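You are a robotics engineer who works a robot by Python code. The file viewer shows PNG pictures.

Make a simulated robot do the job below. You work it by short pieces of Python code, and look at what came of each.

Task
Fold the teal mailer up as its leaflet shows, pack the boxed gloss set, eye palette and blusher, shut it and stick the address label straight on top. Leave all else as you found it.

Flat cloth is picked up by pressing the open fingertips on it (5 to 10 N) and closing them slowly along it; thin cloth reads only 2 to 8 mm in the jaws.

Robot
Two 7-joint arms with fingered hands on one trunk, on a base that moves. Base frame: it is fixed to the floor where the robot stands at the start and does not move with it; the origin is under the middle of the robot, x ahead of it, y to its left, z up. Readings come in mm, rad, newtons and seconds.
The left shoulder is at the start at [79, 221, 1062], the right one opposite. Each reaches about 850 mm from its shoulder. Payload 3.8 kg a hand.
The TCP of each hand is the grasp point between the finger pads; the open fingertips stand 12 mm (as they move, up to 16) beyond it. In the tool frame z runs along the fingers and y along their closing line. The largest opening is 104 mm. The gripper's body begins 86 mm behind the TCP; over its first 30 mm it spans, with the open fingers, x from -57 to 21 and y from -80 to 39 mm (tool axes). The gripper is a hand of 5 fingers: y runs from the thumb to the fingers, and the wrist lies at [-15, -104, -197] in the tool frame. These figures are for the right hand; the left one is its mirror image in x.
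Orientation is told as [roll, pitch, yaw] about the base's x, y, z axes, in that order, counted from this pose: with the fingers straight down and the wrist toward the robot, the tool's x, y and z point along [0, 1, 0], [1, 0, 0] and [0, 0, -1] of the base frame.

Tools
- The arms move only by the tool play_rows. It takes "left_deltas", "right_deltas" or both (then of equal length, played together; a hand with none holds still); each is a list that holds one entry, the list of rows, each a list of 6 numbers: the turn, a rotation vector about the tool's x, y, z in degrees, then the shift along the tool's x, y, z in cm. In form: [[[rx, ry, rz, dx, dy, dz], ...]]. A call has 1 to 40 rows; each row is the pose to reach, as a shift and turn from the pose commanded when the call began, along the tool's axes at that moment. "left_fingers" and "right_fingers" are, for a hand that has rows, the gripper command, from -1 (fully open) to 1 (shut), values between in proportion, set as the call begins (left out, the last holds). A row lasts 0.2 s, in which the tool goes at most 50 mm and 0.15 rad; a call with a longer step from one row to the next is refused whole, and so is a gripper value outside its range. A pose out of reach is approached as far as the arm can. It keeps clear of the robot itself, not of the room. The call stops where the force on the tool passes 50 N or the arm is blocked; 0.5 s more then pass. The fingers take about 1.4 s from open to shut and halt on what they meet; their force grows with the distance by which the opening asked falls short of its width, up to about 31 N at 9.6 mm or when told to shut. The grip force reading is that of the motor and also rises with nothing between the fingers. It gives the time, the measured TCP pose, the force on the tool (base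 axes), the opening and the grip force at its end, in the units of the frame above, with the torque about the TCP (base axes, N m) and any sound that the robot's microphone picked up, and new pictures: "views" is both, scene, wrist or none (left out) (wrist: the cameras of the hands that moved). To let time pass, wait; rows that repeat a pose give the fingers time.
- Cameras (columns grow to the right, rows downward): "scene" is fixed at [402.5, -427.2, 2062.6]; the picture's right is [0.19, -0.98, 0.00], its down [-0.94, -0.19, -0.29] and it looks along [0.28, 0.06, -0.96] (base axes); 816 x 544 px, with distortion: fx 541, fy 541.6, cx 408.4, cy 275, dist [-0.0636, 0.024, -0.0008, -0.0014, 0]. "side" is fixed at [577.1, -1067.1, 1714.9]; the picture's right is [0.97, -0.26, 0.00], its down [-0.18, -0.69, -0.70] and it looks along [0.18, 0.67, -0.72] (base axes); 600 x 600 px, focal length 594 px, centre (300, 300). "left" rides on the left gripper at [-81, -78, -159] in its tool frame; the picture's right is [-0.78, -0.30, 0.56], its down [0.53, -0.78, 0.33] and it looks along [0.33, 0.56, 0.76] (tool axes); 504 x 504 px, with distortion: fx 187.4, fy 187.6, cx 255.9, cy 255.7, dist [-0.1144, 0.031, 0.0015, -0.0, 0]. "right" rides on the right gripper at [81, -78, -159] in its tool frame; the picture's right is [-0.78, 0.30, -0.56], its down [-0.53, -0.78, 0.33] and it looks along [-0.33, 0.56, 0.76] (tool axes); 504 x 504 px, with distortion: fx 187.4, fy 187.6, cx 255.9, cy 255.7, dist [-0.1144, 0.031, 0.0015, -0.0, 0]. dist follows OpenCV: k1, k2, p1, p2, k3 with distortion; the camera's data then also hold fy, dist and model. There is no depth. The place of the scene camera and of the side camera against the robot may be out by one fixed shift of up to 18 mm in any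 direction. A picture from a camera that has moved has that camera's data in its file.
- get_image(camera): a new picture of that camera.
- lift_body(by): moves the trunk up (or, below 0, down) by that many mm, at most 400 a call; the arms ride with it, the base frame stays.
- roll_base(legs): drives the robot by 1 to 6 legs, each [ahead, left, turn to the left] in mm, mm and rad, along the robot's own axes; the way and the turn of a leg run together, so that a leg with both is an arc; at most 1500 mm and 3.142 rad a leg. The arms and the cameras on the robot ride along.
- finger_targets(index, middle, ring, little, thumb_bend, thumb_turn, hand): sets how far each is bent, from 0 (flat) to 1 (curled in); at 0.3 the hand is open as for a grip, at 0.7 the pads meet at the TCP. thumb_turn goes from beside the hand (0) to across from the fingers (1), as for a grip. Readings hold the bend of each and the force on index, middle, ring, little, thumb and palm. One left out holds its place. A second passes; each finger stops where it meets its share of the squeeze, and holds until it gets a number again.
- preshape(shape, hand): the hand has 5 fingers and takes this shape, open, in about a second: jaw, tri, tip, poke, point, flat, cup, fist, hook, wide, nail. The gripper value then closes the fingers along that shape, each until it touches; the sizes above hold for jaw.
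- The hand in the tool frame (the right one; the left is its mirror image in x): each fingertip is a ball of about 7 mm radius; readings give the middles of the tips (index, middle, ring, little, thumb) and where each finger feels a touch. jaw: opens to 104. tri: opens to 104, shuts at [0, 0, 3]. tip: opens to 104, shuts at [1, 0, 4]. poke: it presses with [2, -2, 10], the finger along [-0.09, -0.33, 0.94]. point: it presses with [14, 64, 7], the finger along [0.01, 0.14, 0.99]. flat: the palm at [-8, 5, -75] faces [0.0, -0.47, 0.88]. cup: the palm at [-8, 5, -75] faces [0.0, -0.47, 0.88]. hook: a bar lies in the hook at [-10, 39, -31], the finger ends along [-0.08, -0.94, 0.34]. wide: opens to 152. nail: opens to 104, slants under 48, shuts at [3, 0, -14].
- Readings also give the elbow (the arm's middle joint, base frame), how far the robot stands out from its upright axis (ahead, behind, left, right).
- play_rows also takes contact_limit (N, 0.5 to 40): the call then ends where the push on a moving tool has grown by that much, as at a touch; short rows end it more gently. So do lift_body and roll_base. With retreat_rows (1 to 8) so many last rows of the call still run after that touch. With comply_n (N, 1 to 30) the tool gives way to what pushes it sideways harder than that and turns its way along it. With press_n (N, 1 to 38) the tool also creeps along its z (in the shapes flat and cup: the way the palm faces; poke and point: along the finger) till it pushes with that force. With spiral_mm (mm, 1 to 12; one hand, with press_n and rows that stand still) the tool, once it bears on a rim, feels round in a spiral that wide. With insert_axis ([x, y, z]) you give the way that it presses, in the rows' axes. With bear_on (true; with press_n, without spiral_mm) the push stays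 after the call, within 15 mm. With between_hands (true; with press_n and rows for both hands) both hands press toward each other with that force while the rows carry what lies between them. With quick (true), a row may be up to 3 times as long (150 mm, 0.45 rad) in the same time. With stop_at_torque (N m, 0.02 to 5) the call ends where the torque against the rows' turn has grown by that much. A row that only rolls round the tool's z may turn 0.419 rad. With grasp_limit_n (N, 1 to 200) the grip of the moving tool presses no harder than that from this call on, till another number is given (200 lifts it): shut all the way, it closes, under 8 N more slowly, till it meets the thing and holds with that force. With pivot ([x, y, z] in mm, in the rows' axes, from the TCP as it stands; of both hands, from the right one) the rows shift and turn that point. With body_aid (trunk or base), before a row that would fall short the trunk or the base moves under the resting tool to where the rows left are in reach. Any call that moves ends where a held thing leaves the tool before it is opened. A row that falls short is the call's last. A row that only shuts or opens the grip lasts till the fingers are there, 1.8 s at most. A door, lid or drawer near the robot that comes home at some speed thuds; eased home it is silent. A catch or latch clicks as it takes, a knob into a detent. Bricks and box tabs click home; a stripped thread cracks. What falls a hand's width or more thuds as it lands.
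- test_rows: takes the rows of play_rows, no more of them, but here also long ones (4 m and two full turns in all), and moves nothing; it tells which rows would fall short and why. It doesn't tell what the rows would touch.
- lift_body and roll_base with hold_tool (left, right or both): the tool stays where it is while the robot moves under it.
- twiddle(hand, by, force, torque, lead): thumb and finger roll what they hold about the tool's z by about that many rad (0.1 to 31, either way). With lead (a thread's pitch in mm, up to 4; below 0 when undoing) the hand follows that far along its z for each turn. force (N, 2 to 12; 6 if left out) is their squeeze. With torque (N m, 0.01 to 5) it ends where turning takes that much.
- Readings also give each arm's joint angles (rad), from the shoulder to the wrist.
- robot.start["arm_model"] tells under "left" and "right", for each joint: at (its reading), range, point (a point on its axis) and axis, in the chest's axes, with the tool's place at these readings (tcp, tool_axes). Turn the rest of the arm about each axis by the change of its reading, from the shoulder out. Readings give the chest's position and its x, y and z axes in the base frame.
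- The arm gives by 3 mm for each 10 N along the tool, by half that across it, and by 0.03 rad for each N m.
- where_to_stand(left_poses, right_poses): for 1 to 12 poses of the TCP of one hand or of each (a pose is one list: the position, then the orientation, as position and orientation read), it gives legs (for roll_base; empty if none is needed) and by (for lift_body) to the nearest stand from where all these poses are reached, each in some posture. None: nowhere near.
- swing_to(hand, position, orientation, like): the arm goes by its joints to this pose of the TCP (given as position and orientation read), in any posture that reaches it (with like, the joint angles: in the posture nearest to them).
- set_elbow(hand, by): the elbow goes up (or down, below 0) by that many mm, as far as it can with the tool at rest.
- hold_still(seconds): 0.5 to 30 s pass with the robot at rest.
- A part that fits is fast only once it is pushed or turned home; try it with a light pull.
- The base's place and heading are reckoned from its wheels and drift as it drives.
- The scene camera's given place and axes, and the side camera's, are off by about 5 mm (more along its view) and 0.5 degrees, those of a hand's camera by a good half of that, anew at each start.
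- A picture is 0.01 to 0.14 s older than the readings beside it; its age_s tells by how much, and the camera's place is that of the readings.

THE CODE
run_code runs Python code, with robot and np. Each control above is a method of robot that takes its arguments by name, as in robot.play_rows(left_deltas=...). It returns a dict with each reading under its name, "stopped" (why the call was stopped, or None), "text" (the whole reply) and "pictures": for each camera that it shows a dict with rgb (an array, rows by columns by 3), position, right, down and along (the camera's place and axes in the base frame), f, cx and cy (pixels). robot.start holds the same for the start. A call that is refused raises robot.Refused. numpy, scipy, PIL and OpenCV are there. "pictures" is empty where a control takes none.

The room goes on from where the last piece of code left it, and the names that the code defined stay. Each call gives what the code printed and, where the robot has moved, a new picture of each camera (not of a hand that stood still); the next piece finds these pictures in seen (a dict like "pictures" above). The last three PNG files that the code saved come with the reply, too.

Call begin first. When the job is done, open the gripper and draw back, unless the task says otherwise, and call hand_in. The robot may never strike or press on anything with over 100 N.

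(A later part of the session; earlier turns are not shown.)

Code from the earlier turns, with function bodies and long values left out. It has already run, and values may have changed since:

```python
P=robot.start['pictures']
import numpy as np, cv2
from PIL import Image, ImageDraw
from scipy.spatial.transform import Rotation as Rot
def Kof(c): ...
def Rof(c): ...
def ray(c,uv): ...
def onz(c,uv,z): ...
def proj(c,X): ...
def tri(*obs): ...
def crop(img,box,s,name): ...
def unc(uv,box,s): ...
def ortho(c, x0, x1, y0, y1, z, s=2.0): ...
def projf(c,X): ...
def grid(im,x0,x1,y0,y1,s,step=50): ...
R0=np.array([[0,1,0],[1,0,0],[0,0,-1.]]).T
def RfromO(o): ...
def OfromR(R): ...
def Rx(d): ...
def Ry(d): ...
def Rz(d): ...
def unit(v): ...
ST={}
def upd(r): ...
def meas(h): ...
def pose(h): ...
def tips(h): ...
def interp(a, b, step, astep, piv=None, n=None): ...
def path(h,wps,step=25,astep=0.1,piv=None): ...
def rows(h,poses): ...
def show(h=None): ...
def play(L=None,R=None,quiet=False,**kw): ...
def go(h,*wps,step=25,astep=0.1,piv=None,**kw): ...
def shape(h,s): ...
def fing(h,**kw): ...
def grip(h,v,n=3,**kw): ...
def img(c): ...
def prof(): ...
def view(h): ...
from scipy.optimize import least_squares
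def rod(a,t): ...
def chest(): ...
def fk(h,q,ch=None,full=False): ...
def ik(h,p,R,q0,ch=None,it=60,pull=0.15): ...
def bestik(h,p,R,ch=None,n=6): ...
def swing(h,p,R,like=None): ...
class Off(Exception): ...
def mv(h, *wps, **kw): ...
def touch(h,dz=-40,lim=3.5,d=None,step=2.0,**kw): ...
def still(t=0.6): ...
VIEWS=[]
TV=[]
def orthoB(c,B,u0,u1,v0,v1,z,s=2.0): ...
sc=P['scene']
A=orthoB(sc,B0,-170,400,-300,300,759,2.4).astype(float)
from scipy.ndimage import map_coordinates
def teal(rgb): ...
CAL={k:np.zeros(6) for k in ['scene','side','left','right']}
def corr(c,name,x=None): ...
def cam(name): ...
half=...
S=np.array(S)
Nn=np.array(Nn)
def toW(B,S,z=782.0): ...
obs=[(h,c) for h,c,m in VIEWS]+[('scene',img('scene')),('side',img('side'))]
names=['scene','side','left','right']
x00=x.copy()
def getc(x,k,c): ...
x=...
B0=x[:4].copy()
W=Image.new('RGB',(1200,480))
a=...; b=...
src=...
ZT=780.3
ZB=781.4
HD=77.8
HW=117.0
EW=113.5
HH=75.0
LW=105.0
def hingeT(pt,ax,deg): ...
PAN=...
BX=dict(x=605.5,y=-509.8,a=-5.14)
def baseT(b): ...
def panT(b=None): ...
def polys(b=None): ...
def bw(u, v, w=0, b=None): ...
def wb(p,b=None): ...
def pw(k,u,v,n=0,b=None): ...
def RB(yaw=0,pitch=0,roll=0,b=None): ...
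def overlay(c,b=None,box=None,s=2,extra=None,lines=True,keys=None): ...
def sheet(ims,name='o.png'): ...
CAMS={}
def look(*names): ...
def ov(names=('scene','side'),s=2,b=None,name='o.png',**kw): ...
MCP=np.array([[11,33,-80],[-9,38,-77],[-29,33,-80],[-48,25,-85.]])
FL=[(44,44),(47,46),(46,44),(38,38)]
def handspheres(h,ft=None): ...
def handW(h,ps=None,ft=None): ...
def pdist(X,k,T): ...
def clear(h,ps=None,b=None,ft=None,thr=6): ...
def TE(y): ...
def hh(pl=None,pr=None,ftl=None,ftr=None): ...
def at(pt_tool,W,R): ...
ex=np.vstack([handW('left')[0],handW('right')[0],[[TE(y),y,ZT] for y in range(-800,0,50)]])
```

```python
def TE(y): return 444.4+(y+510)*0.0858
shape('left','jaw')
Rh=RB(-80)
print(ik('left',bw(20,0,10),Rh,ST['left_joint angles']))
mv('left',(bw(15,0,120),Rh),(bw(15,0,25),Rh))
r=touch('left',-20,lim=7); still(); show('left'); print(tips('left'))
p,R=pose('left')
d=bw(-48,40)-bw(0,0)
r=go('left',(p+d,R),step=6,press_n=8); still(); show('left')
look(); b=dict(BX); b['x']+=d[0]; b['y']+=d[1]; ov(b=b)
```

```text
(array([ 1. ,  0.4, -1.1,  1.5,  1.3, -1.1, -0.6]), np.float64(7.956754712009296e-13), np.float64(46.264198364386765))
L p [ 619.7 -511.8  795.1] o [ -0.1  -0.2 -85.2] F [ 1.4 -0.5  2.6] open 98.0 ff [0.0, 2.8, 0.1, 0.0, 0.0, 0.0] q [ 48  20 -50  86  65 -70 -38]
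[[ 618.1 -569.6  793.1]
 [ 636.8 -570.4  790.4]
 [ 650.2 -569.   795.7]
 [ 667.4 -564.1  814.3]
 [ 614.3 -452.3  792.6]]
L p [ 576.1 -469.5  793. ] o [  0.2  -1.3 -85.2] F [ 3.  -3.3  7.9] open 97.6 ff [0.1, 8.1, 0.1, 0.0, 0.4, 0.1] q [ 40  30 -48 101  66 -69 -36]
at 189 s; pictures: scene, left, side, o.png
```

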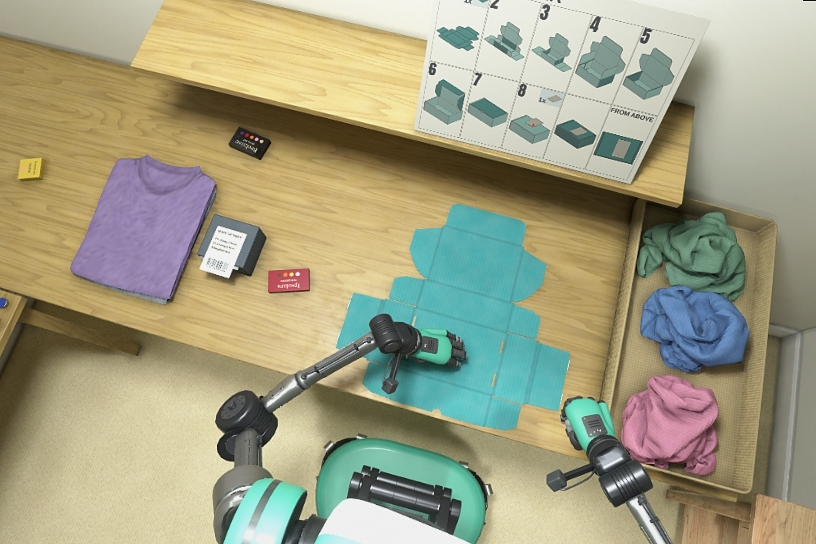

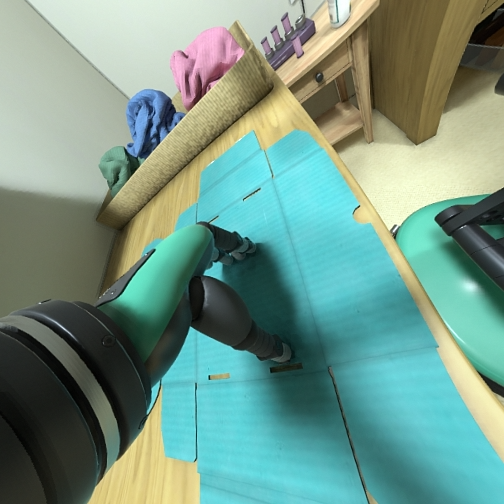

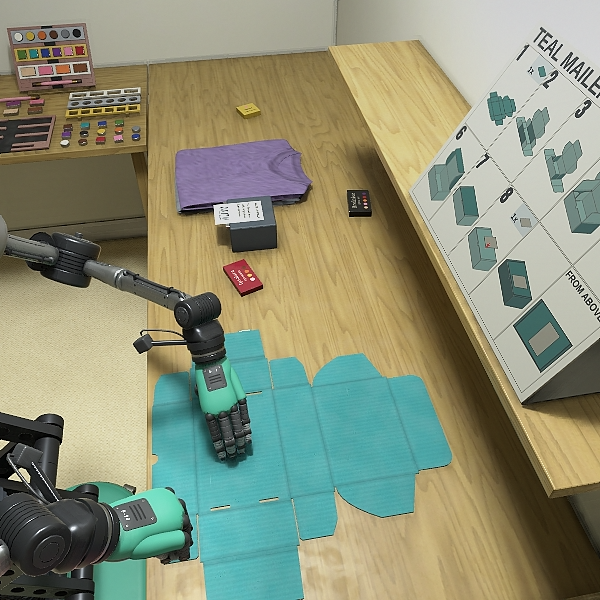

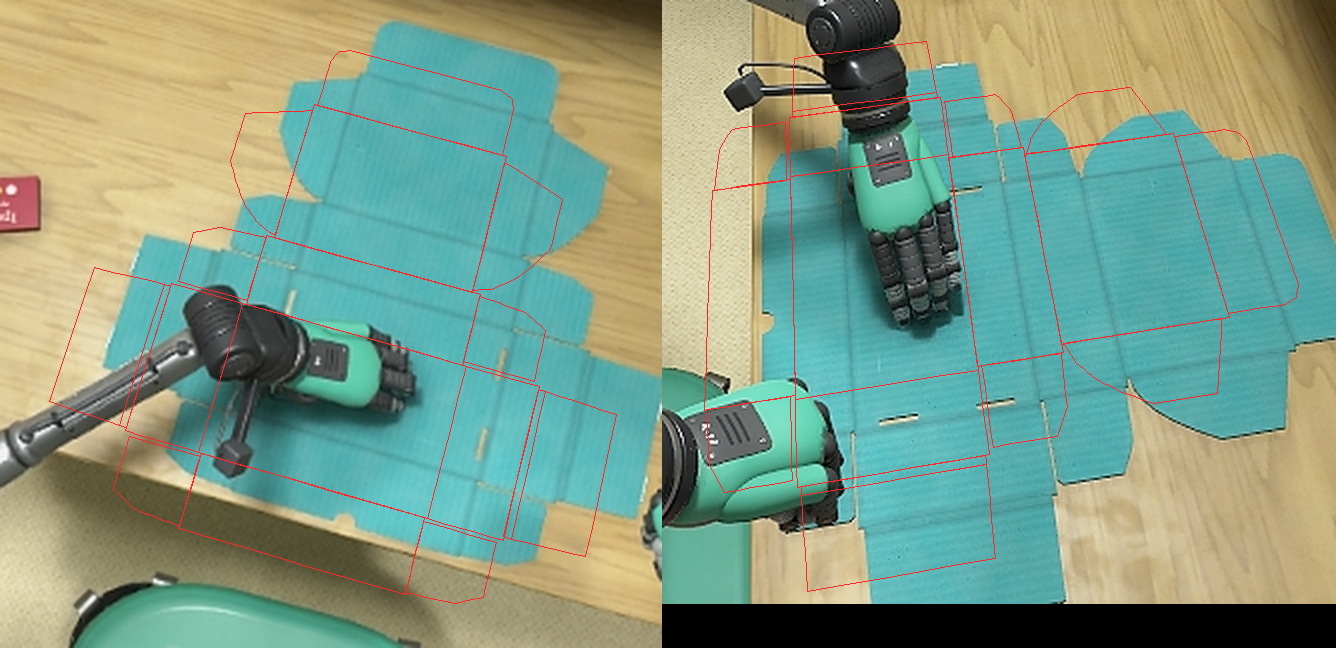

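```python
p,R=pose('left'); mv('left',(p+[0,0,50],R))
shape('left','flat'); print(ST['left_fingertips'])
Rh=RB(-80,-5)
ft=np.array(ST['left_fingertips'])
mv('left',at(ft[1],bw(20,0,50),Rh),at(ft[1],bw(20,0,22),Rh)); print(clear('left',thr=25))
r=touch('left',-20,lim=4); still(); show('left'); print(tips('left'))
p,R=pose('left')
d=bw(-24,20)-bw(0,0)
r=go('left',(p+d,R),step=4,press_n=5); still(); show('left'); print(r['text'][-600:])
```

```text
off left 5.1 mm 1.5 deg
[[-11.2, 94.9, -23.2], [10.4, 100.6, -14.6], [31.7, 92.0, -17.1], [53.8, 75.1, -35.4], [-46.8, 51.9, -44.5]]
{'base:t0': 23, 'base:t2': 22, 'base:t1': 20, 'table:t2': 24, 'table:t1': 22}
L p [ 608.5 -414.6  760.3] o [  0.3  -5.2 -85.2] F [ 1.  -0.3  0.9] open 0.1 ff [0.1, 0.7, 0.0, 0.0, 0.1, 0.1] q [ 37  34 -42  93  75 -65 -52]
[[ 603.5 -509.1  793.3]
 [ 627.8 -517.5  789.4]
 [ 648.3 -506.5  791.6]
 [ 669.6 -482.1  803.5]
 [ 571.7 -470.2  811.8]]
L p [ 585.4 -392.6  758.5] o [  0.5  -5.5 -85.1] F [ 0.6 -0.3  3.4] open 0.1 ff [0.0, 3.4, 0.0, 0.1, 0.0, 0.1] q [ 32  39 -40  98  77 -64 -53]
ger forces: [0.0, 0.1, 0.1, 0.0, 0.1, 0.0]
right_fingertips: [[3.5, 1.6, 3.1], [-9.2, -4.4, -47.4], [-24.9, -6.8, -55.3], [-37.8, -8.7, -61.7], [5.9, -3.2, -40.5]]
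right_joint angles: [0.831, 1.93, -0.695, 2.51, 1.531, -0.766, 0.393]
right_elbow: [106.3, -954.3, 1237.3]
left joints allow a turn about the tool's z of: [2.618, -2.793]
trunk travel left (down, up): [-235.0, 222.0]
robot x, y, heading: [132.8, -453.7, -0.063]
stands out: [524.0, 384.0, 469.0, 577.0]
chest position: [138.9, -454.5, 1162.8]
chest axes: [[0.9895, -0.0636, -0.1299], [0.0641, 0.9979, 0.0001], [0.1296, -0.0084, 0.9915]]
at 200 s; pictures: scene, left, side
```

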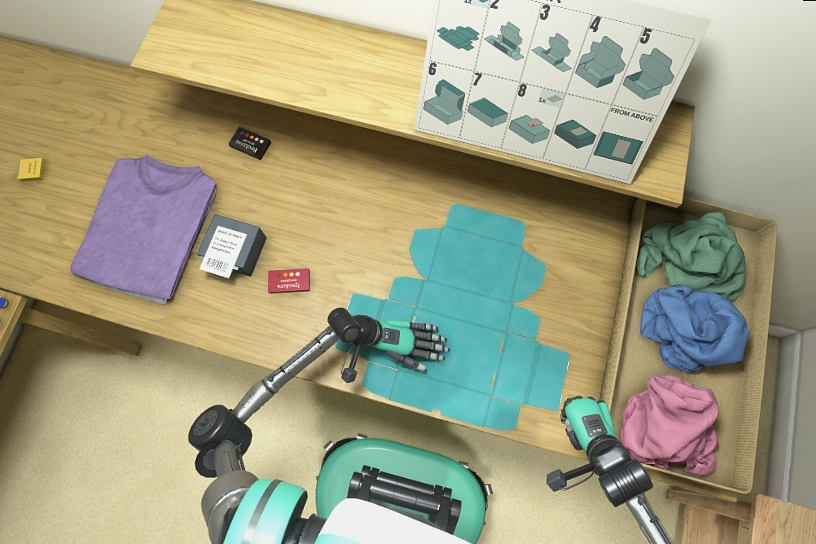

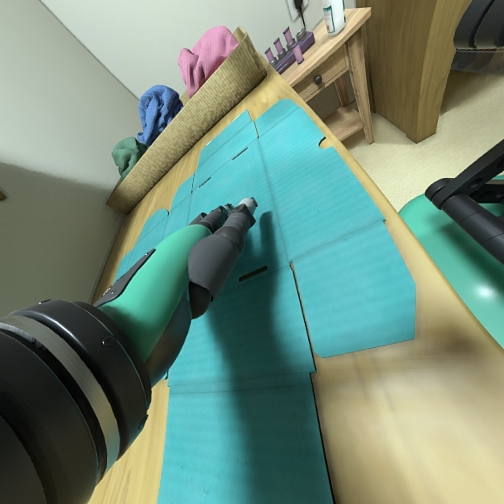

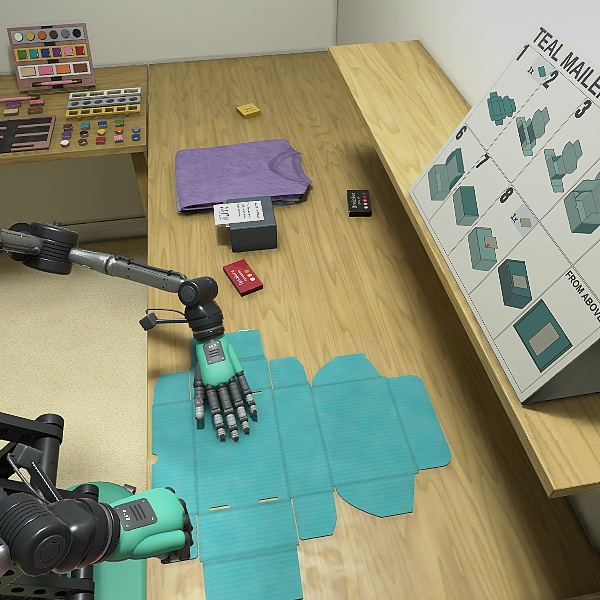

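```python
p,R=pose('left'); mv('left',(p+[0,0,70],R))
shape('left','tip'); print(ST['left_fingertips'])
def hold(h,u,v,yaw,N=10,pitch=0,roll=0,above=40):
    R=RB(yaw,pitch,roll); ft=np.array(ST[h+'_fingertips']); low=(ft@R.T)[:,2].min()
    mv(h,(bw(u,v,above-low),R),(bw(u,v,15-low),R))
    touch(h,-15,lim=3.5)
    r=play(**{'L' if h=='left' else 'R':[pose(h)]*8},press_n=N,bear_on=True,quiet=True); show(h)
    return r
hold('left',-20,20,-90)
shape('right','nail')
for g in (0.1,0.3,0.5):
    grip('right',g,6,quiet=True); print(g,ST['right_opening'],ST['right_fingertips'][0],ST['right_fingertips'][4])
fing('right',index=1.0); print(ST['right_fingertips'],ST['right_bend'])
show()
```

```text
[[0.5, 58.8, 2.0], [7.9, -2.7, -44.9], [24.8, -6.8, -49.3], [37.0, -7.9, -56.3], [-8.8, -52.9, 3.7]]
L p [ 586.7 -486.4  791.9] o [  0.4  -0.7 -95.3] F [-0.9 -0.4  9.9] open 87.3 ff [6.5, 0.1, 0.0, 0.1, 4.2, 0.0] q [ 45  25 -49  92  70 -74 -48]
0.1 47.2 [1.4, 31.9, -12.8] [1.4, -31.0, -13.5]
0.3 37.5 [2.0, 26.0, -14.0] [2.5, -25.4, -14.6]
0.5 25.9 [2.5, 19.5, -14.6] [1.9, -21.2, -14.9]
[[4.4, -10.6, -40.4], [-9.2, -4.4, -47.4], [-24.9, -6.8, -55.3], [-36.3, -8.1, -61.3], [1.9, -21.2, -14.9]] [0.9, 0.93, 0.95, 0.96, 0.5, 1.0]
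L p [ 586.7 -486.6  792.3] o [  0.5  -0.7 -95.5] F [ 1.2 -1.8  9.7] open 87.7 ff [6.5, 0.0, 0.1, 0.0, 3.2, 0.0] q [ 45  25 -49  92  71 -74 -48]
R p [ 479.  -740.2  981.1] o [ 0.1  0.3 19.8] F [ 0.3 -0.4 -0.2] open 11.6 ff [0.0, 0.0, 0.0, 0.0, 0.0, 0.0] q [ 47 110 -40 144  88 -44  23]
at 219 s; pictures: scene, right, left, side
```

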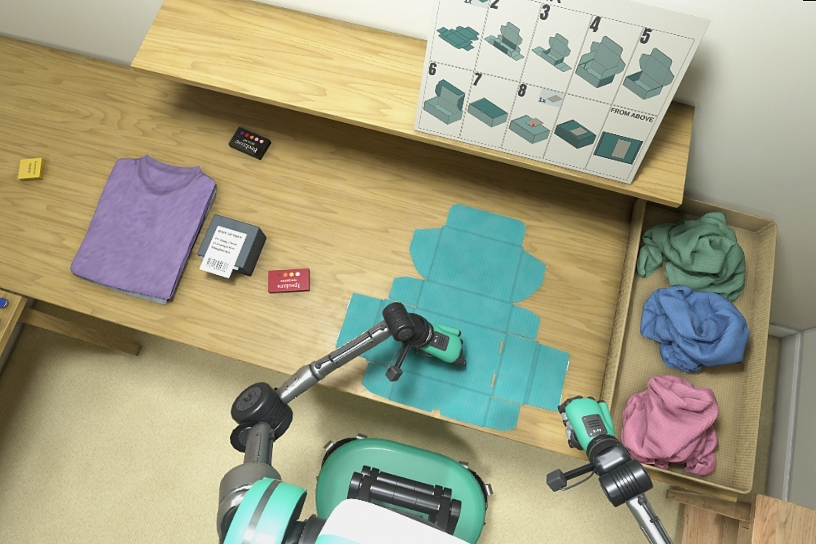

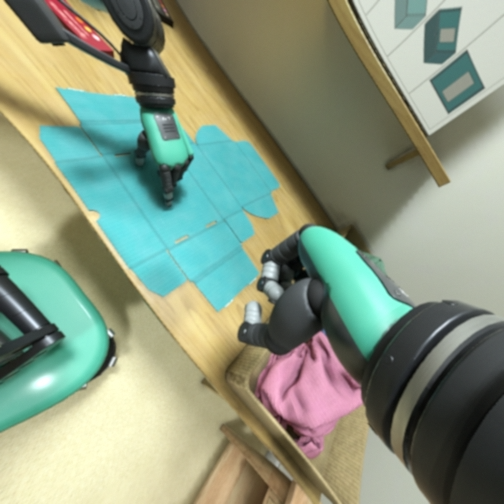

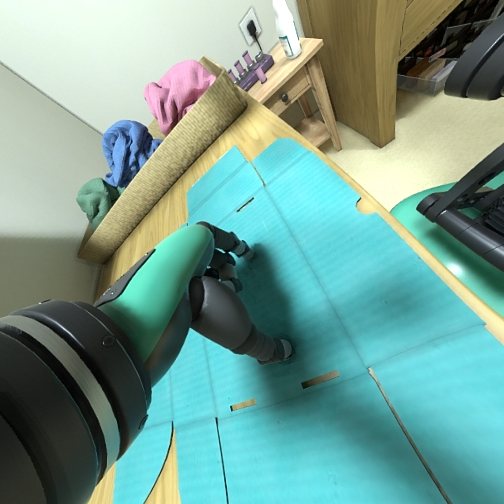

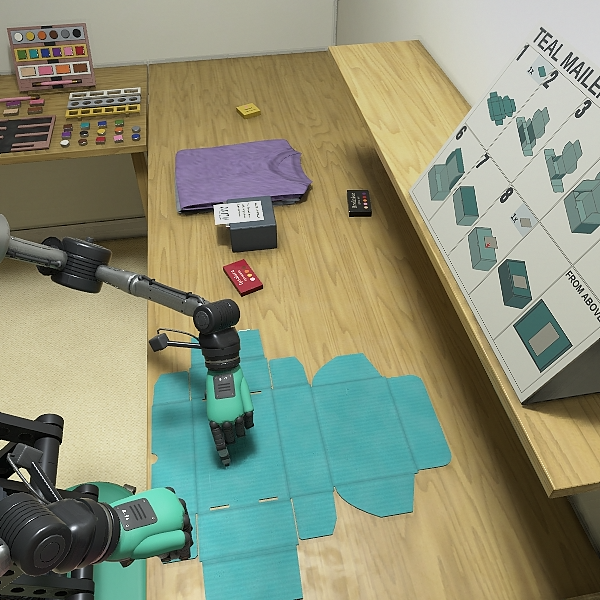

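```python
th=np.array(ST['right_fingertips'][4]); NT=[]
for pit in (-10,5,15,25):
    R=RB(30,pit)
    mv('right',at(th,[485,-745,830],R),at(th,[485,-745,798],R))
    r=touch('right',-20,lim=3.5,step=1.5); still(); p,Rm=meas('right'); t=tips('right')[4]
    print(pit,t,round(t[2]-ZT,1),ST['right_finger forces'],ST['right_wrist_force'],ST['right_fingertips'][4],[ (k,v) for k,v in ST.items() if 'touch' in k])
    mv('right',(p+[0,0,30],R))
look('right'); crop(CAMS['right']['rgb'],(215,270,315,370),6,'o.png')
```

```text
-10 [ 486.8 -745.3  788.1] 7.8 [0.1, 0.0, 0.0, 0.1, 1.1, 0.1] [-0.4, -0.6, 2.3] [1.9, -21.2, -14.9] [('left_touch', [[-3.3, 55.7, 10.7], None, None, None, [-3.1, -61.3, 8.1]]), ('right_touch', [None, None, None, None, [5.6, -23.8, -7.5]])]
5 [ 484.5 -746.2  787.6] 7.3 [0.1, 0.1, 0.0, 0.1, 1.3, 0.0] [0.2, 0.0, 1.0] [1.9, -21.2, -14.9] [('left_touch', [[-2.8, 56.3, 10.0], None, None, None, [-2.8, -60.1, 7.8]]), ('right_touch', [None, None, None, None, [6.5, -16.5, -7.5]])]
15 [ 484.9 -745.1  788.4] 8.1 [0.1, 1.6, 0.1, 0.0, 0.1, 0.0] [-0.9, -0.2, 2.4] [1.9, -21.2, -14.9] [('left_touch', [[-2.7, 55.0, 10.1], None, None, None, [-1.9, -60.8, 7.9]]), ('right_touch', [None, [-11.5, 34.0, -22.4], None, None, None])]
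25 [ 485.9 -743.9  799.3] 19.0 [0.1, 3.3, 0.0, 0.1, 0.0, 0.0] [1.1, 0.7, 2.8] [1.9, -21.2, -14.9] [('left_touch', [[-2.8, 56.4, 10.4], None, None, None, [-1.9, -61.2, 7.9]]), ('right_touch', [None, [-12.0, 36.8, -22.8], None, None, None])]
at 246 s; pictures: scene, right, side, o.png
```

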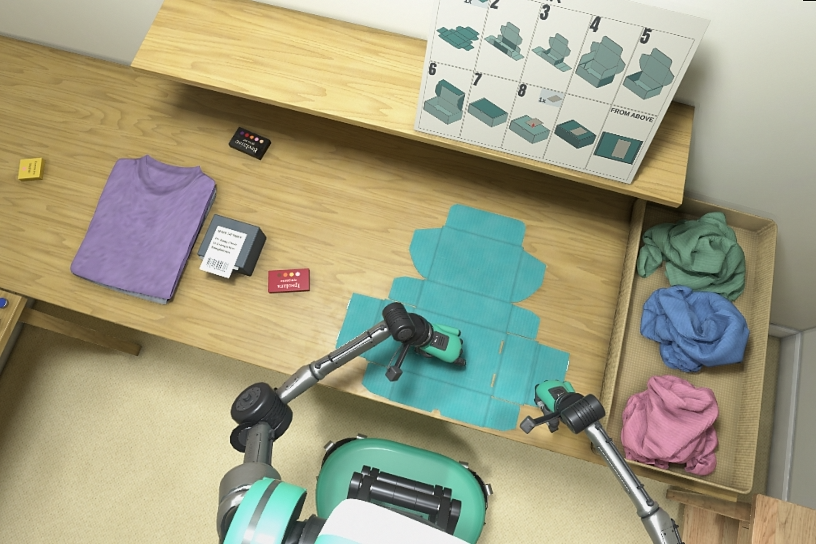

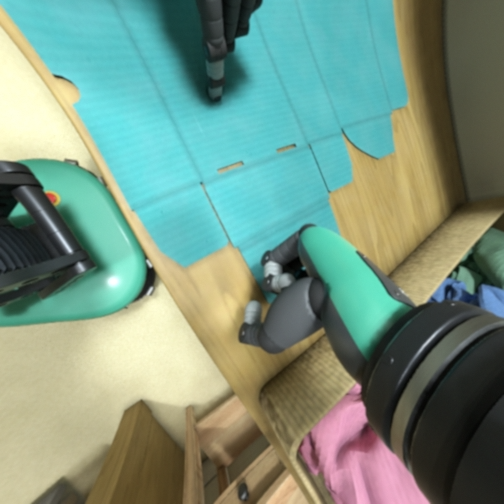

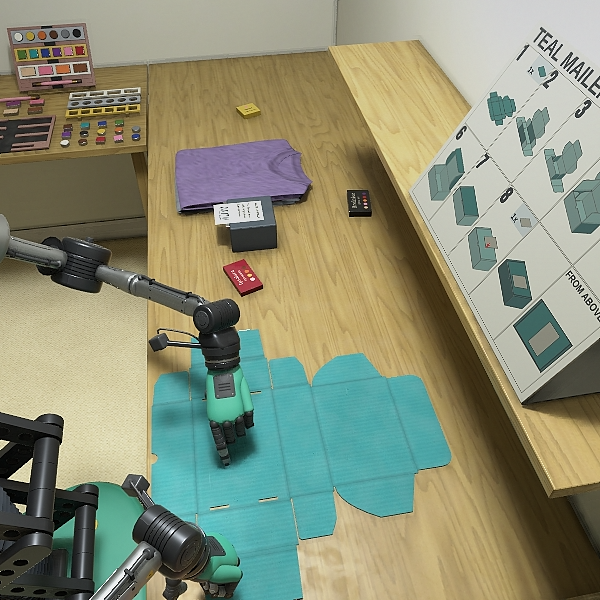

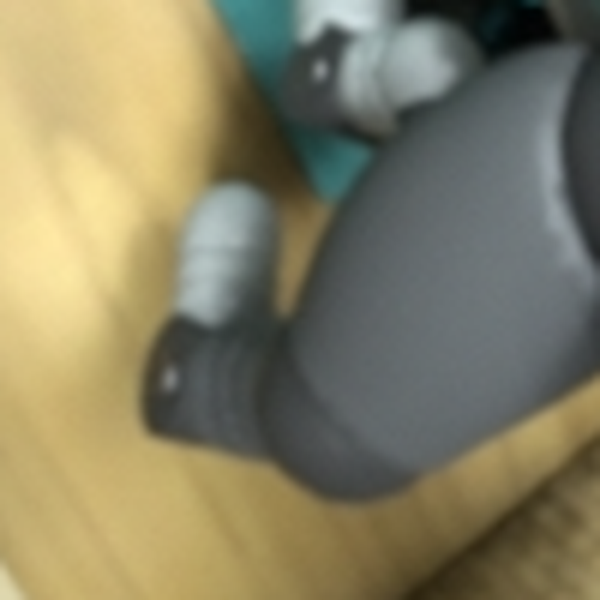

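```python
def tch(h):
    p,R=meas(h); return {i:np.round(wb(p+R@np.array(t)),1) for i,t in enumerate(ST[h+'_touch']) if t is not None}
def st(h):
    print(h[0].upper(),'tips',np.round(wb(tips(h))[[0,4]],1).tolist(),'F',np.round(Rz(-BX['a'])@np.array(ST[h+'_wrist_force']),1),'ff',ST[h+'_finger forces'],'touch',tch(h))
R=RB(15,5)
p,_=pose('right'); mv('right',(p+[0,0,30],None))
a=at(th,bw(-160,-1,50),R); print(hh(pr=a),ik('right',*a,ST['right_joint angles']))
mv('right',a,at(th,bw(-160,-1,15),R))
touch('right',-15,lim=3.5,step=1.5); still(); st('right')
look('left','right','side'); 
for i in range(4):
    p,R=pose('right'); r=go('right',(p+bw(5,0)-bw(0,0),R),step=1.5,press_n=2,quiet=True); st('right')
look('left','right','side'); ov(('left','right'),s=3,lines=False,box=(200,100,450,380))
```

```text
(42, 'palm', 'palm') (array([ 0.9,  0.7, -1.4,  2.3,  0.4, -1.6,  1.3]), np.float64(4.055265347652899e-13), np.float64(10.221790450854318))
R tips [[-142.8, 4.4, 46.5], [-160.3, -3.8, 5.8]] F [ 0.4 -0.7  0.6] ff [0.1, 0.1, 0.1, 0.0, 0.5, 0.0] touch {4: array([-157.1,    2.5,   -2. ])}
R tips [[-139.4, 4.6, 47.2], [-156.8, -3.6, 6.5]] F [-0.8  0.5  2.6] ff [0.1, 0.0, 0.0, 0.1, 2.6, 0.0] touch {4: array([-153.8,    3. ,   -1. ])}
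R tips [[-132.6, 4.5, 46.9], [-150.1, -3.8, 6.2]] F [-0.   0.1  1.3] ff [0.0, 0.0, 0.1, 0.0, 1.2, 0.1] touch {4: array([-147.7,    2.8,   -2.3])}
R tips [[-131.0, 5.3, 48.2], [-149.9, -3.8, 8.4]] F [-4.1 -1.1  3.3] ff [0.0, 0.0, 0.0, 0.0, 6.6, 0.0] touch {4: array([-145.8,   -0.2,    0.4])}
R tips [[-125.5, 5.5, 48.5], [-145.8, -1.8, 6.6]] F [-7.7  0.4  3.9] ff [0.0, 0.0, 0.1, 0.0, 9.1, 0.0] touch {4: array([-141.1,   -0.6,   -0.4])}
at 265 s; pictures: scene, right, side, o.png
```

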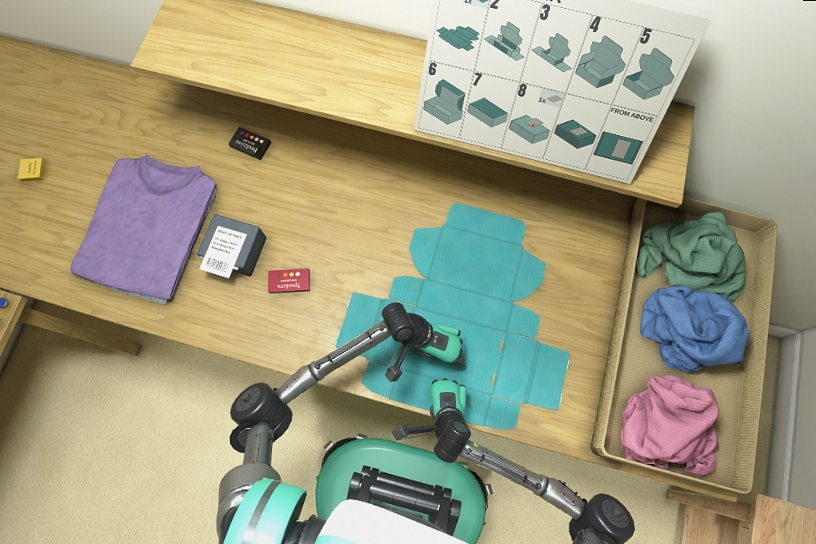

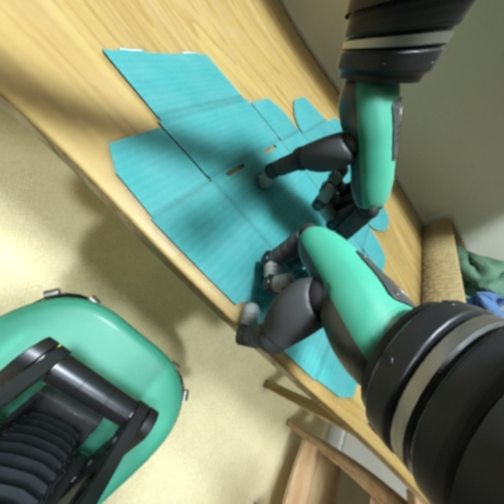

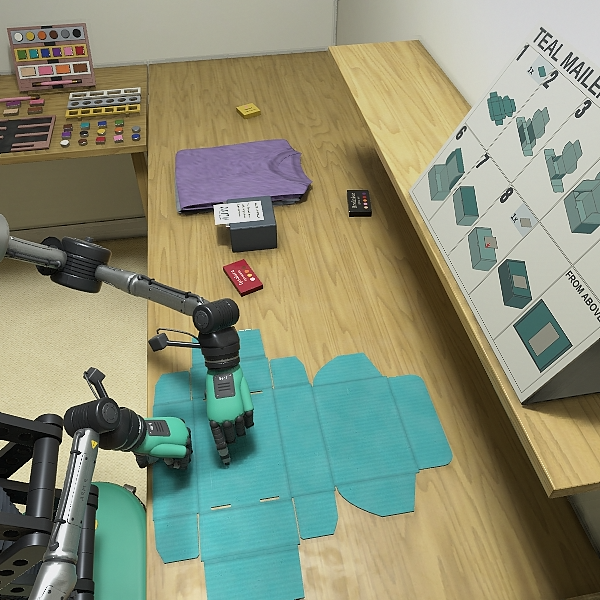

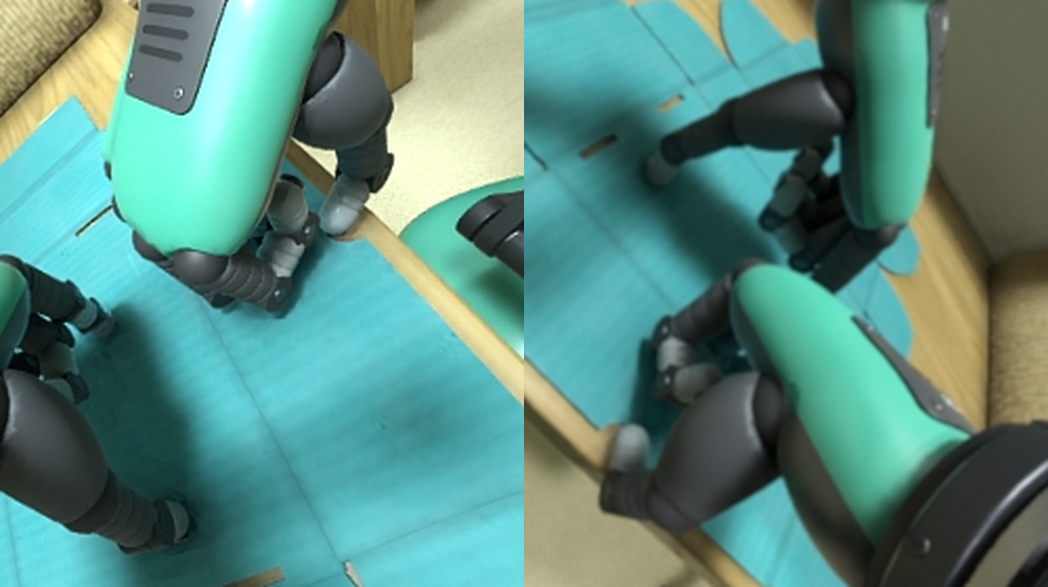

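```python
for i in range(4):
    p,R=pose('right'); r=go('right',(p+bw(1,0,3.5)-bw(0,0),R),step=1.2,quiet=True); still(0.5); st('right')
st('left')
look('left','right','side'); ov(('left','right'),s=3,lines=False,box=(200,100,450,380))
```

```text
R tips [[-123.6, 5.0, 50.6], [-144.2, -2.9, 8.8]] F [-5.7  0.6 -0.4] ff [0.0, 0.0, 0.0, 0.0, 5.7, 0.0] touch {4: array([-138.4,   -5.6,    0.8])}
R tips [[-123.1, 4.5, 53.7], [-144.2, -2.3, 11.0]] F [-4.3  1.3 -1.2] ff [0.0, 0.0, 0.0, 0.1, 5.1, 0.0] touch {4: array([-137.9,   -5.9,    4.4])}
R tips [[-119.2, 3.4, 57.9], [-136.4, -4.7, 16.9]] F [-0.4  0.1  0.1] ff [0.1, 0.0, 0.0, 0.1, 0.0, 0.0] touch {4: array([-133.9,   -7.1,    8.6])}
R tips [[-118.9, 5.1, 61.4], [-136.1, -3.0, 20.4]] F [-0.4  0.6  0.3] ff [0.0, 0.0, 0.0, 0.0, 0.0, 0.0] touch {4: array([-133.5,   -5.4,   12.1])}
L tips [[-20.6, -28.8, 7.9], [-23.2, 78.3, 9.5]] F [ 1.1 -0.4 10.4] ff [8.3, 0.0, 0.0, 0.0, 2.2, 0.0] touch {0: array([-23.1, -32.7,   2.3]), 4: array([-25.1,  83.2,   2.2])}
at 277 s; pictures: scene, right, side, o.png
```

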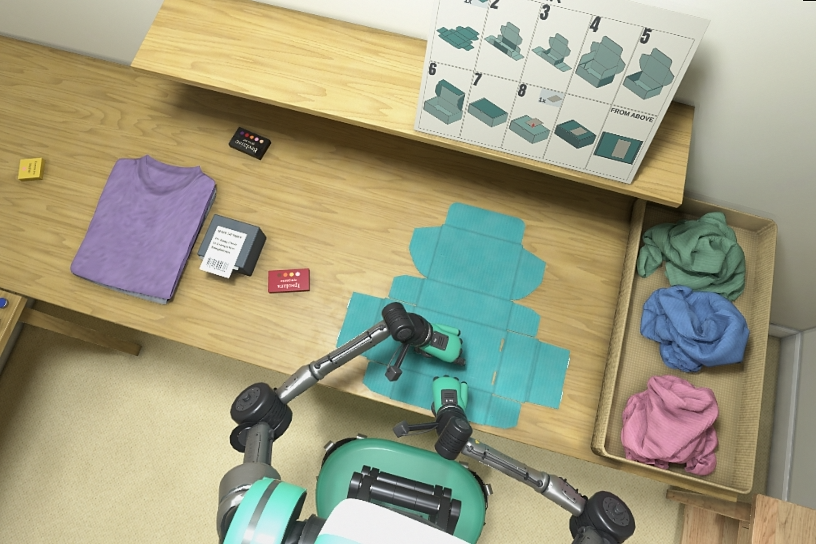

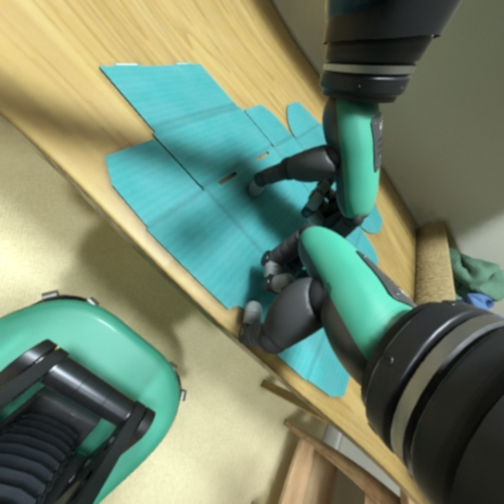

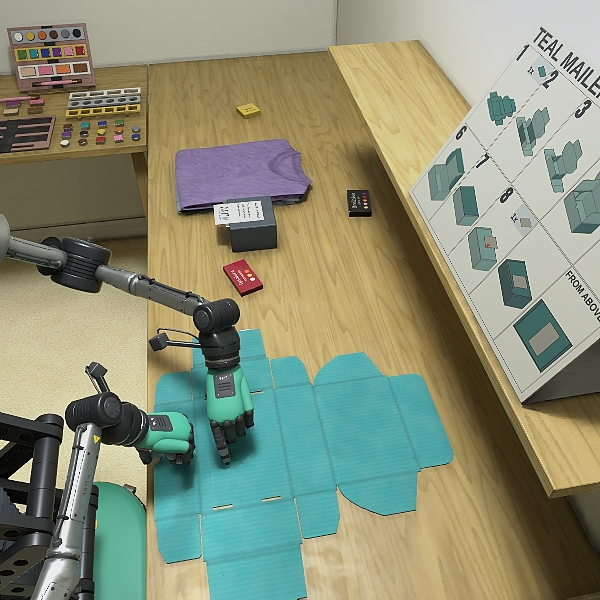

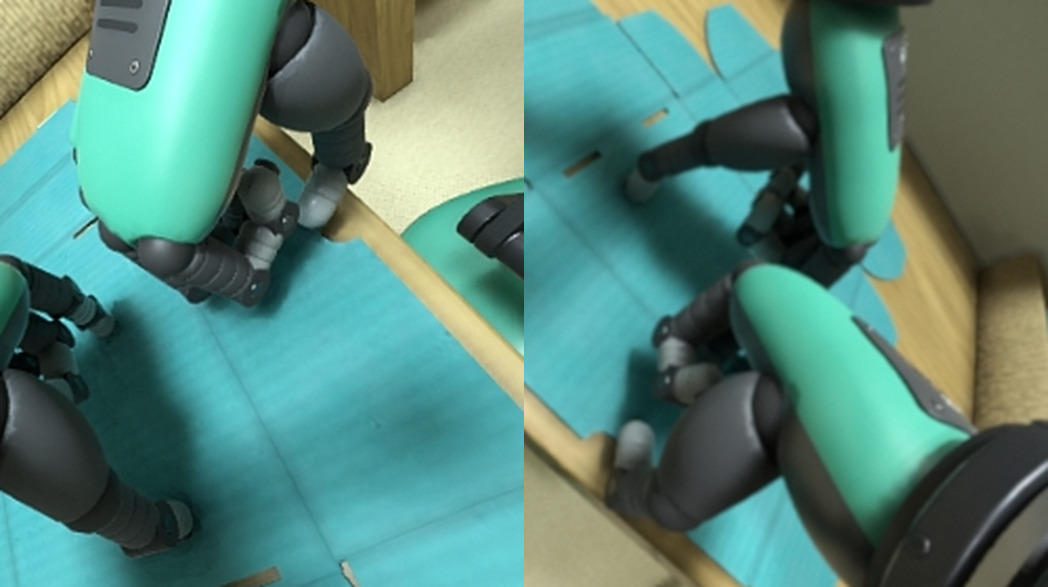

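```python
src=r'''
def edgepts(b,keys=None,step=6):
    # outline samples: (panel, local pts, local outward normals) for free edges
    out=[]
    for k,(par,pt,d,poly) in PAN.items():
        if keys and k not in keys: continue
        Q=np.array(poly,float); c=Q.mean(0); pts=[];ns=[]
        for i in range(len(Q)):
            a,e=Q[i],Q[(i+1)%len(Q)]; L=np.linalg.norm(e-a)
            if L<9: continue
            t=(e-a)/L; n=np.array([-t[1],t[0]]); n*=np.sign(n@((a+e)/2-c))
            for s in np.arange(4,L-3,step): pts.append([*(a+t*s),0,1]); ns.append([*n,0,0])
        if pts: out.append((k,np.array(pts),np.array(ns)))
    return out
def fit(free,names=('scene','side'),b=None,rngs=(7,4,2.5,2.5),keys=None,verbose=True):
    b=dict(b or BX); E=edgepts(b,keys); TE_={n:teal(CAMS[n]['rgb']) for n in names}
    def W(b):
        T=panT(b); return np.vstack([p@T[k].T[:,:3] for k,p,n in E]),np.vstack([n@T[k].T[:,:3] for k,p,n in E]),np.vstack([np.tile(T[k][:3,2],(len(p),1)) for k,p,n in E])
    lab=np.concatenate([[k]*len(p) for k,p,n in E])
    for rg in rngs:
        X,N,Z=W(b); M=[]
        for nme in names:
            c=CAMS[nme]; T=TE_[nme]; u=projf(c,X); u2=projf(c,X+N); tt=projf(c,X+np.cross(Z,N))-u
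            n=np.stack([-tt[:,1],tt[:,0]],1); n/=np.linalg.norm(n,axis=1)[:,None]+1e-9; n*=np.sign(((u2-u)*n).sum(1))[:,None]
            ts=np.arange(-rg,rg+.01,.25); q=u[:,None]+n[:,None]*ts[None,:,None]
            v=map_coordinates(T,[q[...,1],q[...,0]],order=1,cval=0)
            idx=np.where((v[:,0]>0.11)&(v[:,-1]<-0.05))[0]
            th=(v[idx,0]+v[idx,-1])/2; i0=np.argmax(v[idx]<th[:,None],1)
            off=ts[i0-1]+.25*(v[idx,i0-1]-th)/(v[idx,i0-1]-v[idx,i0])
            M.append((c,idx,u[idx]+n[idx]*off[:,None],n[idx]))
        x0=np.array([b[k] for k in free],float)
        def res(x):
            bb=dict(b); bb.update(zip(free,x)); X=W(bb)[0]
            return np.r_[np.concatenate([((projf(c,X[idx])-uu)*n).sum(1) for c,idx,uu,n in M if len(idx)]),(x-x0)*0.1]
        so=least_squares(res,x0,loss='soft_l1',f_scale=0.6); b.update(zip(free,map(float,so.x)))
    if verbose:
        cnt=np.concatenate([lab[m[1]] for m in M])
        print('fit',{k:(round(b[k],1),int((cnt==k).sum())) if k in PAN else round(b[k],1) for k in free},'n',len(cnt),'med',np.round(np.median(np.abs(so.fun)),2))
    return b
'''
open('lib6.py','w').write(src); exec(src)
p,R=pose('right'); mv('right',(p+[-10,-20,60],R))
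p,R=pose('left'); mv('left',(p+[0,0,90],R))
shape('left','poke'); shape('right','poke')
RL,RR=RB(-20),RB(20)
mv('left',(bw(92,235,90),RL)); mv('right',(bw(-60,-200,100),RR),(bw(92,-235,90),RR))
look(); BX=fit(['x','y','a'])
for h,v,R in (('left',238,RL),('right',-238,RR)):
    t=ST[h+'_fingertips'][0]; mv(h,at(t,bw(89,v,16),R)); touch(h,-15,lim=3,step=1.5); st(h)
d=bw(-62,14)-bw(0,0)
pl,pr=pose('left'),pose('right')
r=play(L=path('left',[(pl[0]+d,None)],step=4),R=path('right',[(pr[0]+d,None)],step=4),press_n=2); st('left'); st('right')
look(); b=dict(BX); b['x']+=d[0]*0.85; b['y']+=d[1]*0.8; b=fit(['x','y','a'],b=b,rngs=(10,7,4,2.5)); ov(b=b,s=1.5)
```

```text
off left 5.3 mm 0.8 deg
fit {'x': 609.0, 'y': -508.8, 'a': -4.8} n 577 med 0.16
L tips [[89.7, 239.8, 6.1], [86.1, 236.4, 50.2]] F [-0.   0.4  1.6] ff [1.7, 0.0, 0.0, 0.0, 0.0, 0.1] touch {0: array([ 90.9, 235.9,  -0.8])}
R tips [[90.1, -237.0, 5.2], [84.7, -234.1, 50.5]] F [ 0.4 -0.8  1. ] ff [1.0, 0.1, 0.0, 0.0, 0.1, 0.1] touch {0: array([  90.9, -232.4,   -1.2])}
L tips [[27.0, 252.7, 9.0], [25.1, 249.7, 52.7]] F [ 0.3 -1.2  0.9] ff [0.0, 0.0, 0.0, 0.0, 0.0, 0.0] touch {0: array([ 30.9, 249.7,   1.1])}
R tips [[25.5, -222.8, 9.1], [22.4, -220.8, 51.9]] F [-1.  -0.1 -0.1] ff [0.6, 0.0, 0.1, 0.0, 0.1, 0.0] touch {0: array([  25.1, -222.4,    1.9])}
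fit {'x': 563.4, 'y': -497.1, 'a': -5.0} n 529 med 0.21
at 303 s; pictures: scene, right, left, side, o.png
```

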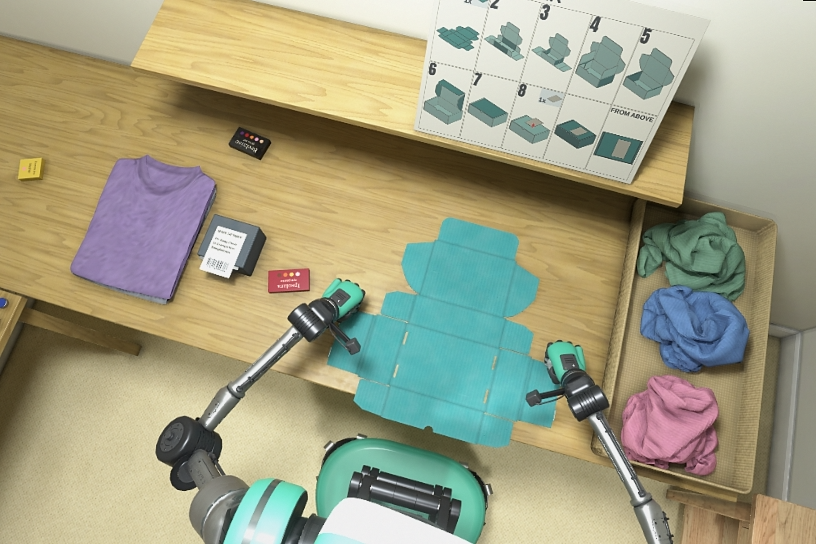

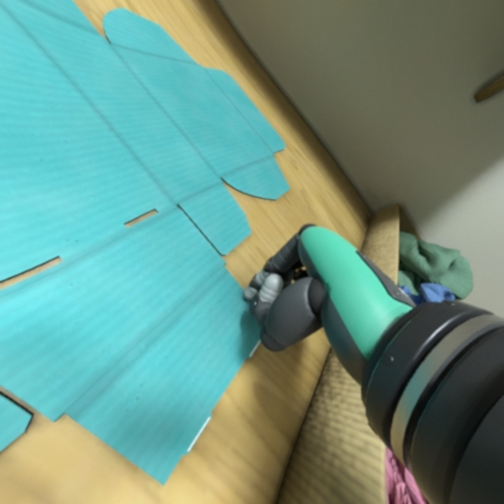

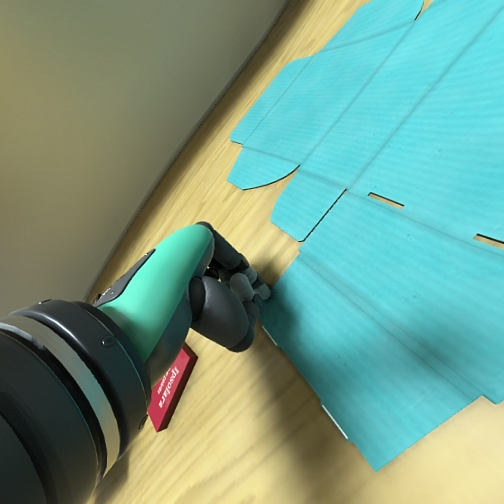

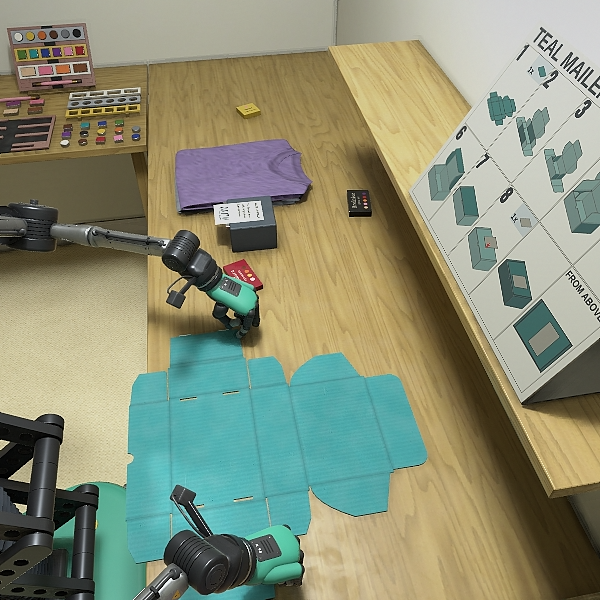

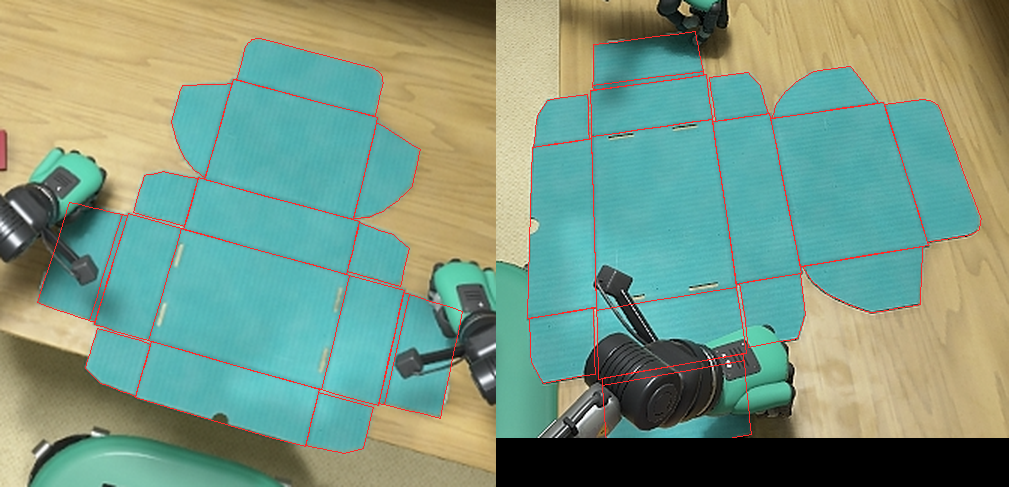

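```python
BX=b
pl,pr=pose('left'),pose('right')
play(L=path('left',[(pl[0]+[0,0,90],None)]),R=path('right',[(pr[0]+[0,0,110],None)]))
shape('left','tip'); shape('right','flat')
hold('left',-15,25,-90)
src=r'''
def support(h,R,n,labs=None,ft=None):
    o,lab=handspheres(h,ft); m=np.array([l[0]=='t' and l!='th' for l in lab]) if labs is None else np.isin(lab,labs)
    X=o[m,:3]@R.T; s=X@n+o[m,3]; i=s.argmax(); return X[i]+n*o[m,3][i]
def pushpose(h,R,k,uv,b,side=-1,gap=0,labs=None,ft=None):
    # pose in which the leading fingertip touches panel k (side -1: its outer face) at blank point uv
    T=panT(b)[k]; n=-side*T[:3,2]; tgt=T[:3,:3]@np.array([*uv,side*(1.1+gap)])+T[:3,3]
    return (tgt-support(h,R,n,labs,ft),R)
def wb_(**kw):
    b=dict(BX); b.update(kw); return b
def test(h,poses):
    r=robot.test_rows(**{h+'_deltas':[rows(h,poses)]}); return r['text']
'''
open('lib7.py','w').write(src); exec(src)
R=RB(40,-15); print(ST['right_fingertips'])
fr=lambda a,r=55,gap=0: pushpose('right',R,'front',(-HD-r,-30),wb_(front=a),gap=gap,labs=['t1'])
for a,gap in ((0,8),(20,0),(45,0),(70,0),(90,0),(110,0)):
    ps=fr(a,58 if a==0 else 52,gap); print(a,wb(ps[0]),clear('right',ps,wb_(front=a)),hh(pr=ps),ik('right',*ps,ST['right_joint angles'])[1:])
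p0=fr(0,58,8); pre=(p0[0]+bw(-40,-20)-bw(0,0),R)
print(test('right',[(pre[0]+[0,0,80],R),pre,p0]))
```

```text
L p [ 551.1 -469.   790.3] o [  0.3   0.2 -94.9] F [ 0.8  2.5 10.3] open 91.2 ff [4.2, 0.0, 0.0, 0.0, 6.1, 0.0] q [ 41  30 -49 102  69 -73 -43]
[[12.0, 92.8, -21.3], [-11.7, 103.5, -16.2], [-32.4, 98.3, -23.3], [-55.0, 75.8, -36.4], [40.3, 57.1, -46.6]]
0 [-216.7  -82.6  -59. ] {'front:t2': 2, 'front:f1': -8, 'front:f3': -7, 'front:t3': -4, 'front:f2': -6, 'front:f0': 6} (100, 't0', 't2') (np.float64(1.345607993941633e-13), np.float64(5.617025724704955))
20 [-210.5  -82.6  -32.7] {'front:t2': -8, 'front:f1': -8, 'front:f3': 0, 'front:t3': -4, 'front:f2': -5, 'front:t1': 0, 'front:f0': 4} (91, 'f0', 't2') (np.float64(2.519174194041071e-13), np.float64(0.6970841630749302))
45 [-201.5  -82.6  -11.7] {'front:t2': -8, 'front:f1': -2, 'front:f3': -6, 'front:t3': -6, 'front:t1': 0, 'front:f2': -8} (79, 'f0', 't2') (np.float64(42.063801870407914), np.float64(0.0))
70 [-184.6  -82.6    3.5] {'front:t2': -8, 'front:f1': 3, 'front:f3': -5, 'front:t3': -7, 'front:t1': 0, 'front:f2': -6} (62, 'f0', 't2') (np.float64(67.48639436469868), np.float64(0.0))
90 [-167.3  -82.6    9.6] {'front:t2': -8, 'front:f3': 2, 'front:t3': -3, 'front:t1': 0, 'front:f2': -2} (46, 'f0', 't2') (np.float64(60.505260717118276), np.float64(0.0))
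110 [-149.   -82.6    9.4] {'front:t2': -6, 'front:t3': 1, 'front:t1': 0, 'front:f2': 2} (30, 'f0', 't2') (np.float64(31.0284133215726), np.float64(0.0))
right hand would fall short: row 1, 2, 3 (row 1: joint 4 at its end (1 is at the shoulder); short by 223.0 mm and 0.279 rad; another posture of the arm reaches the last pose; with body_aid the robot looks for a place from which the rows are in reach)
right fingertips at the last pose, as now bent (base frame): [[402.0, -502.0, 768.0], [424.0, -514.0, 766.0], [431.0, -536.0, 772.0], [424.0, -568.0, 778.0], [352.0, -502.0, 784.0]]
at 317 s; pictures: scene, right, left, side
```

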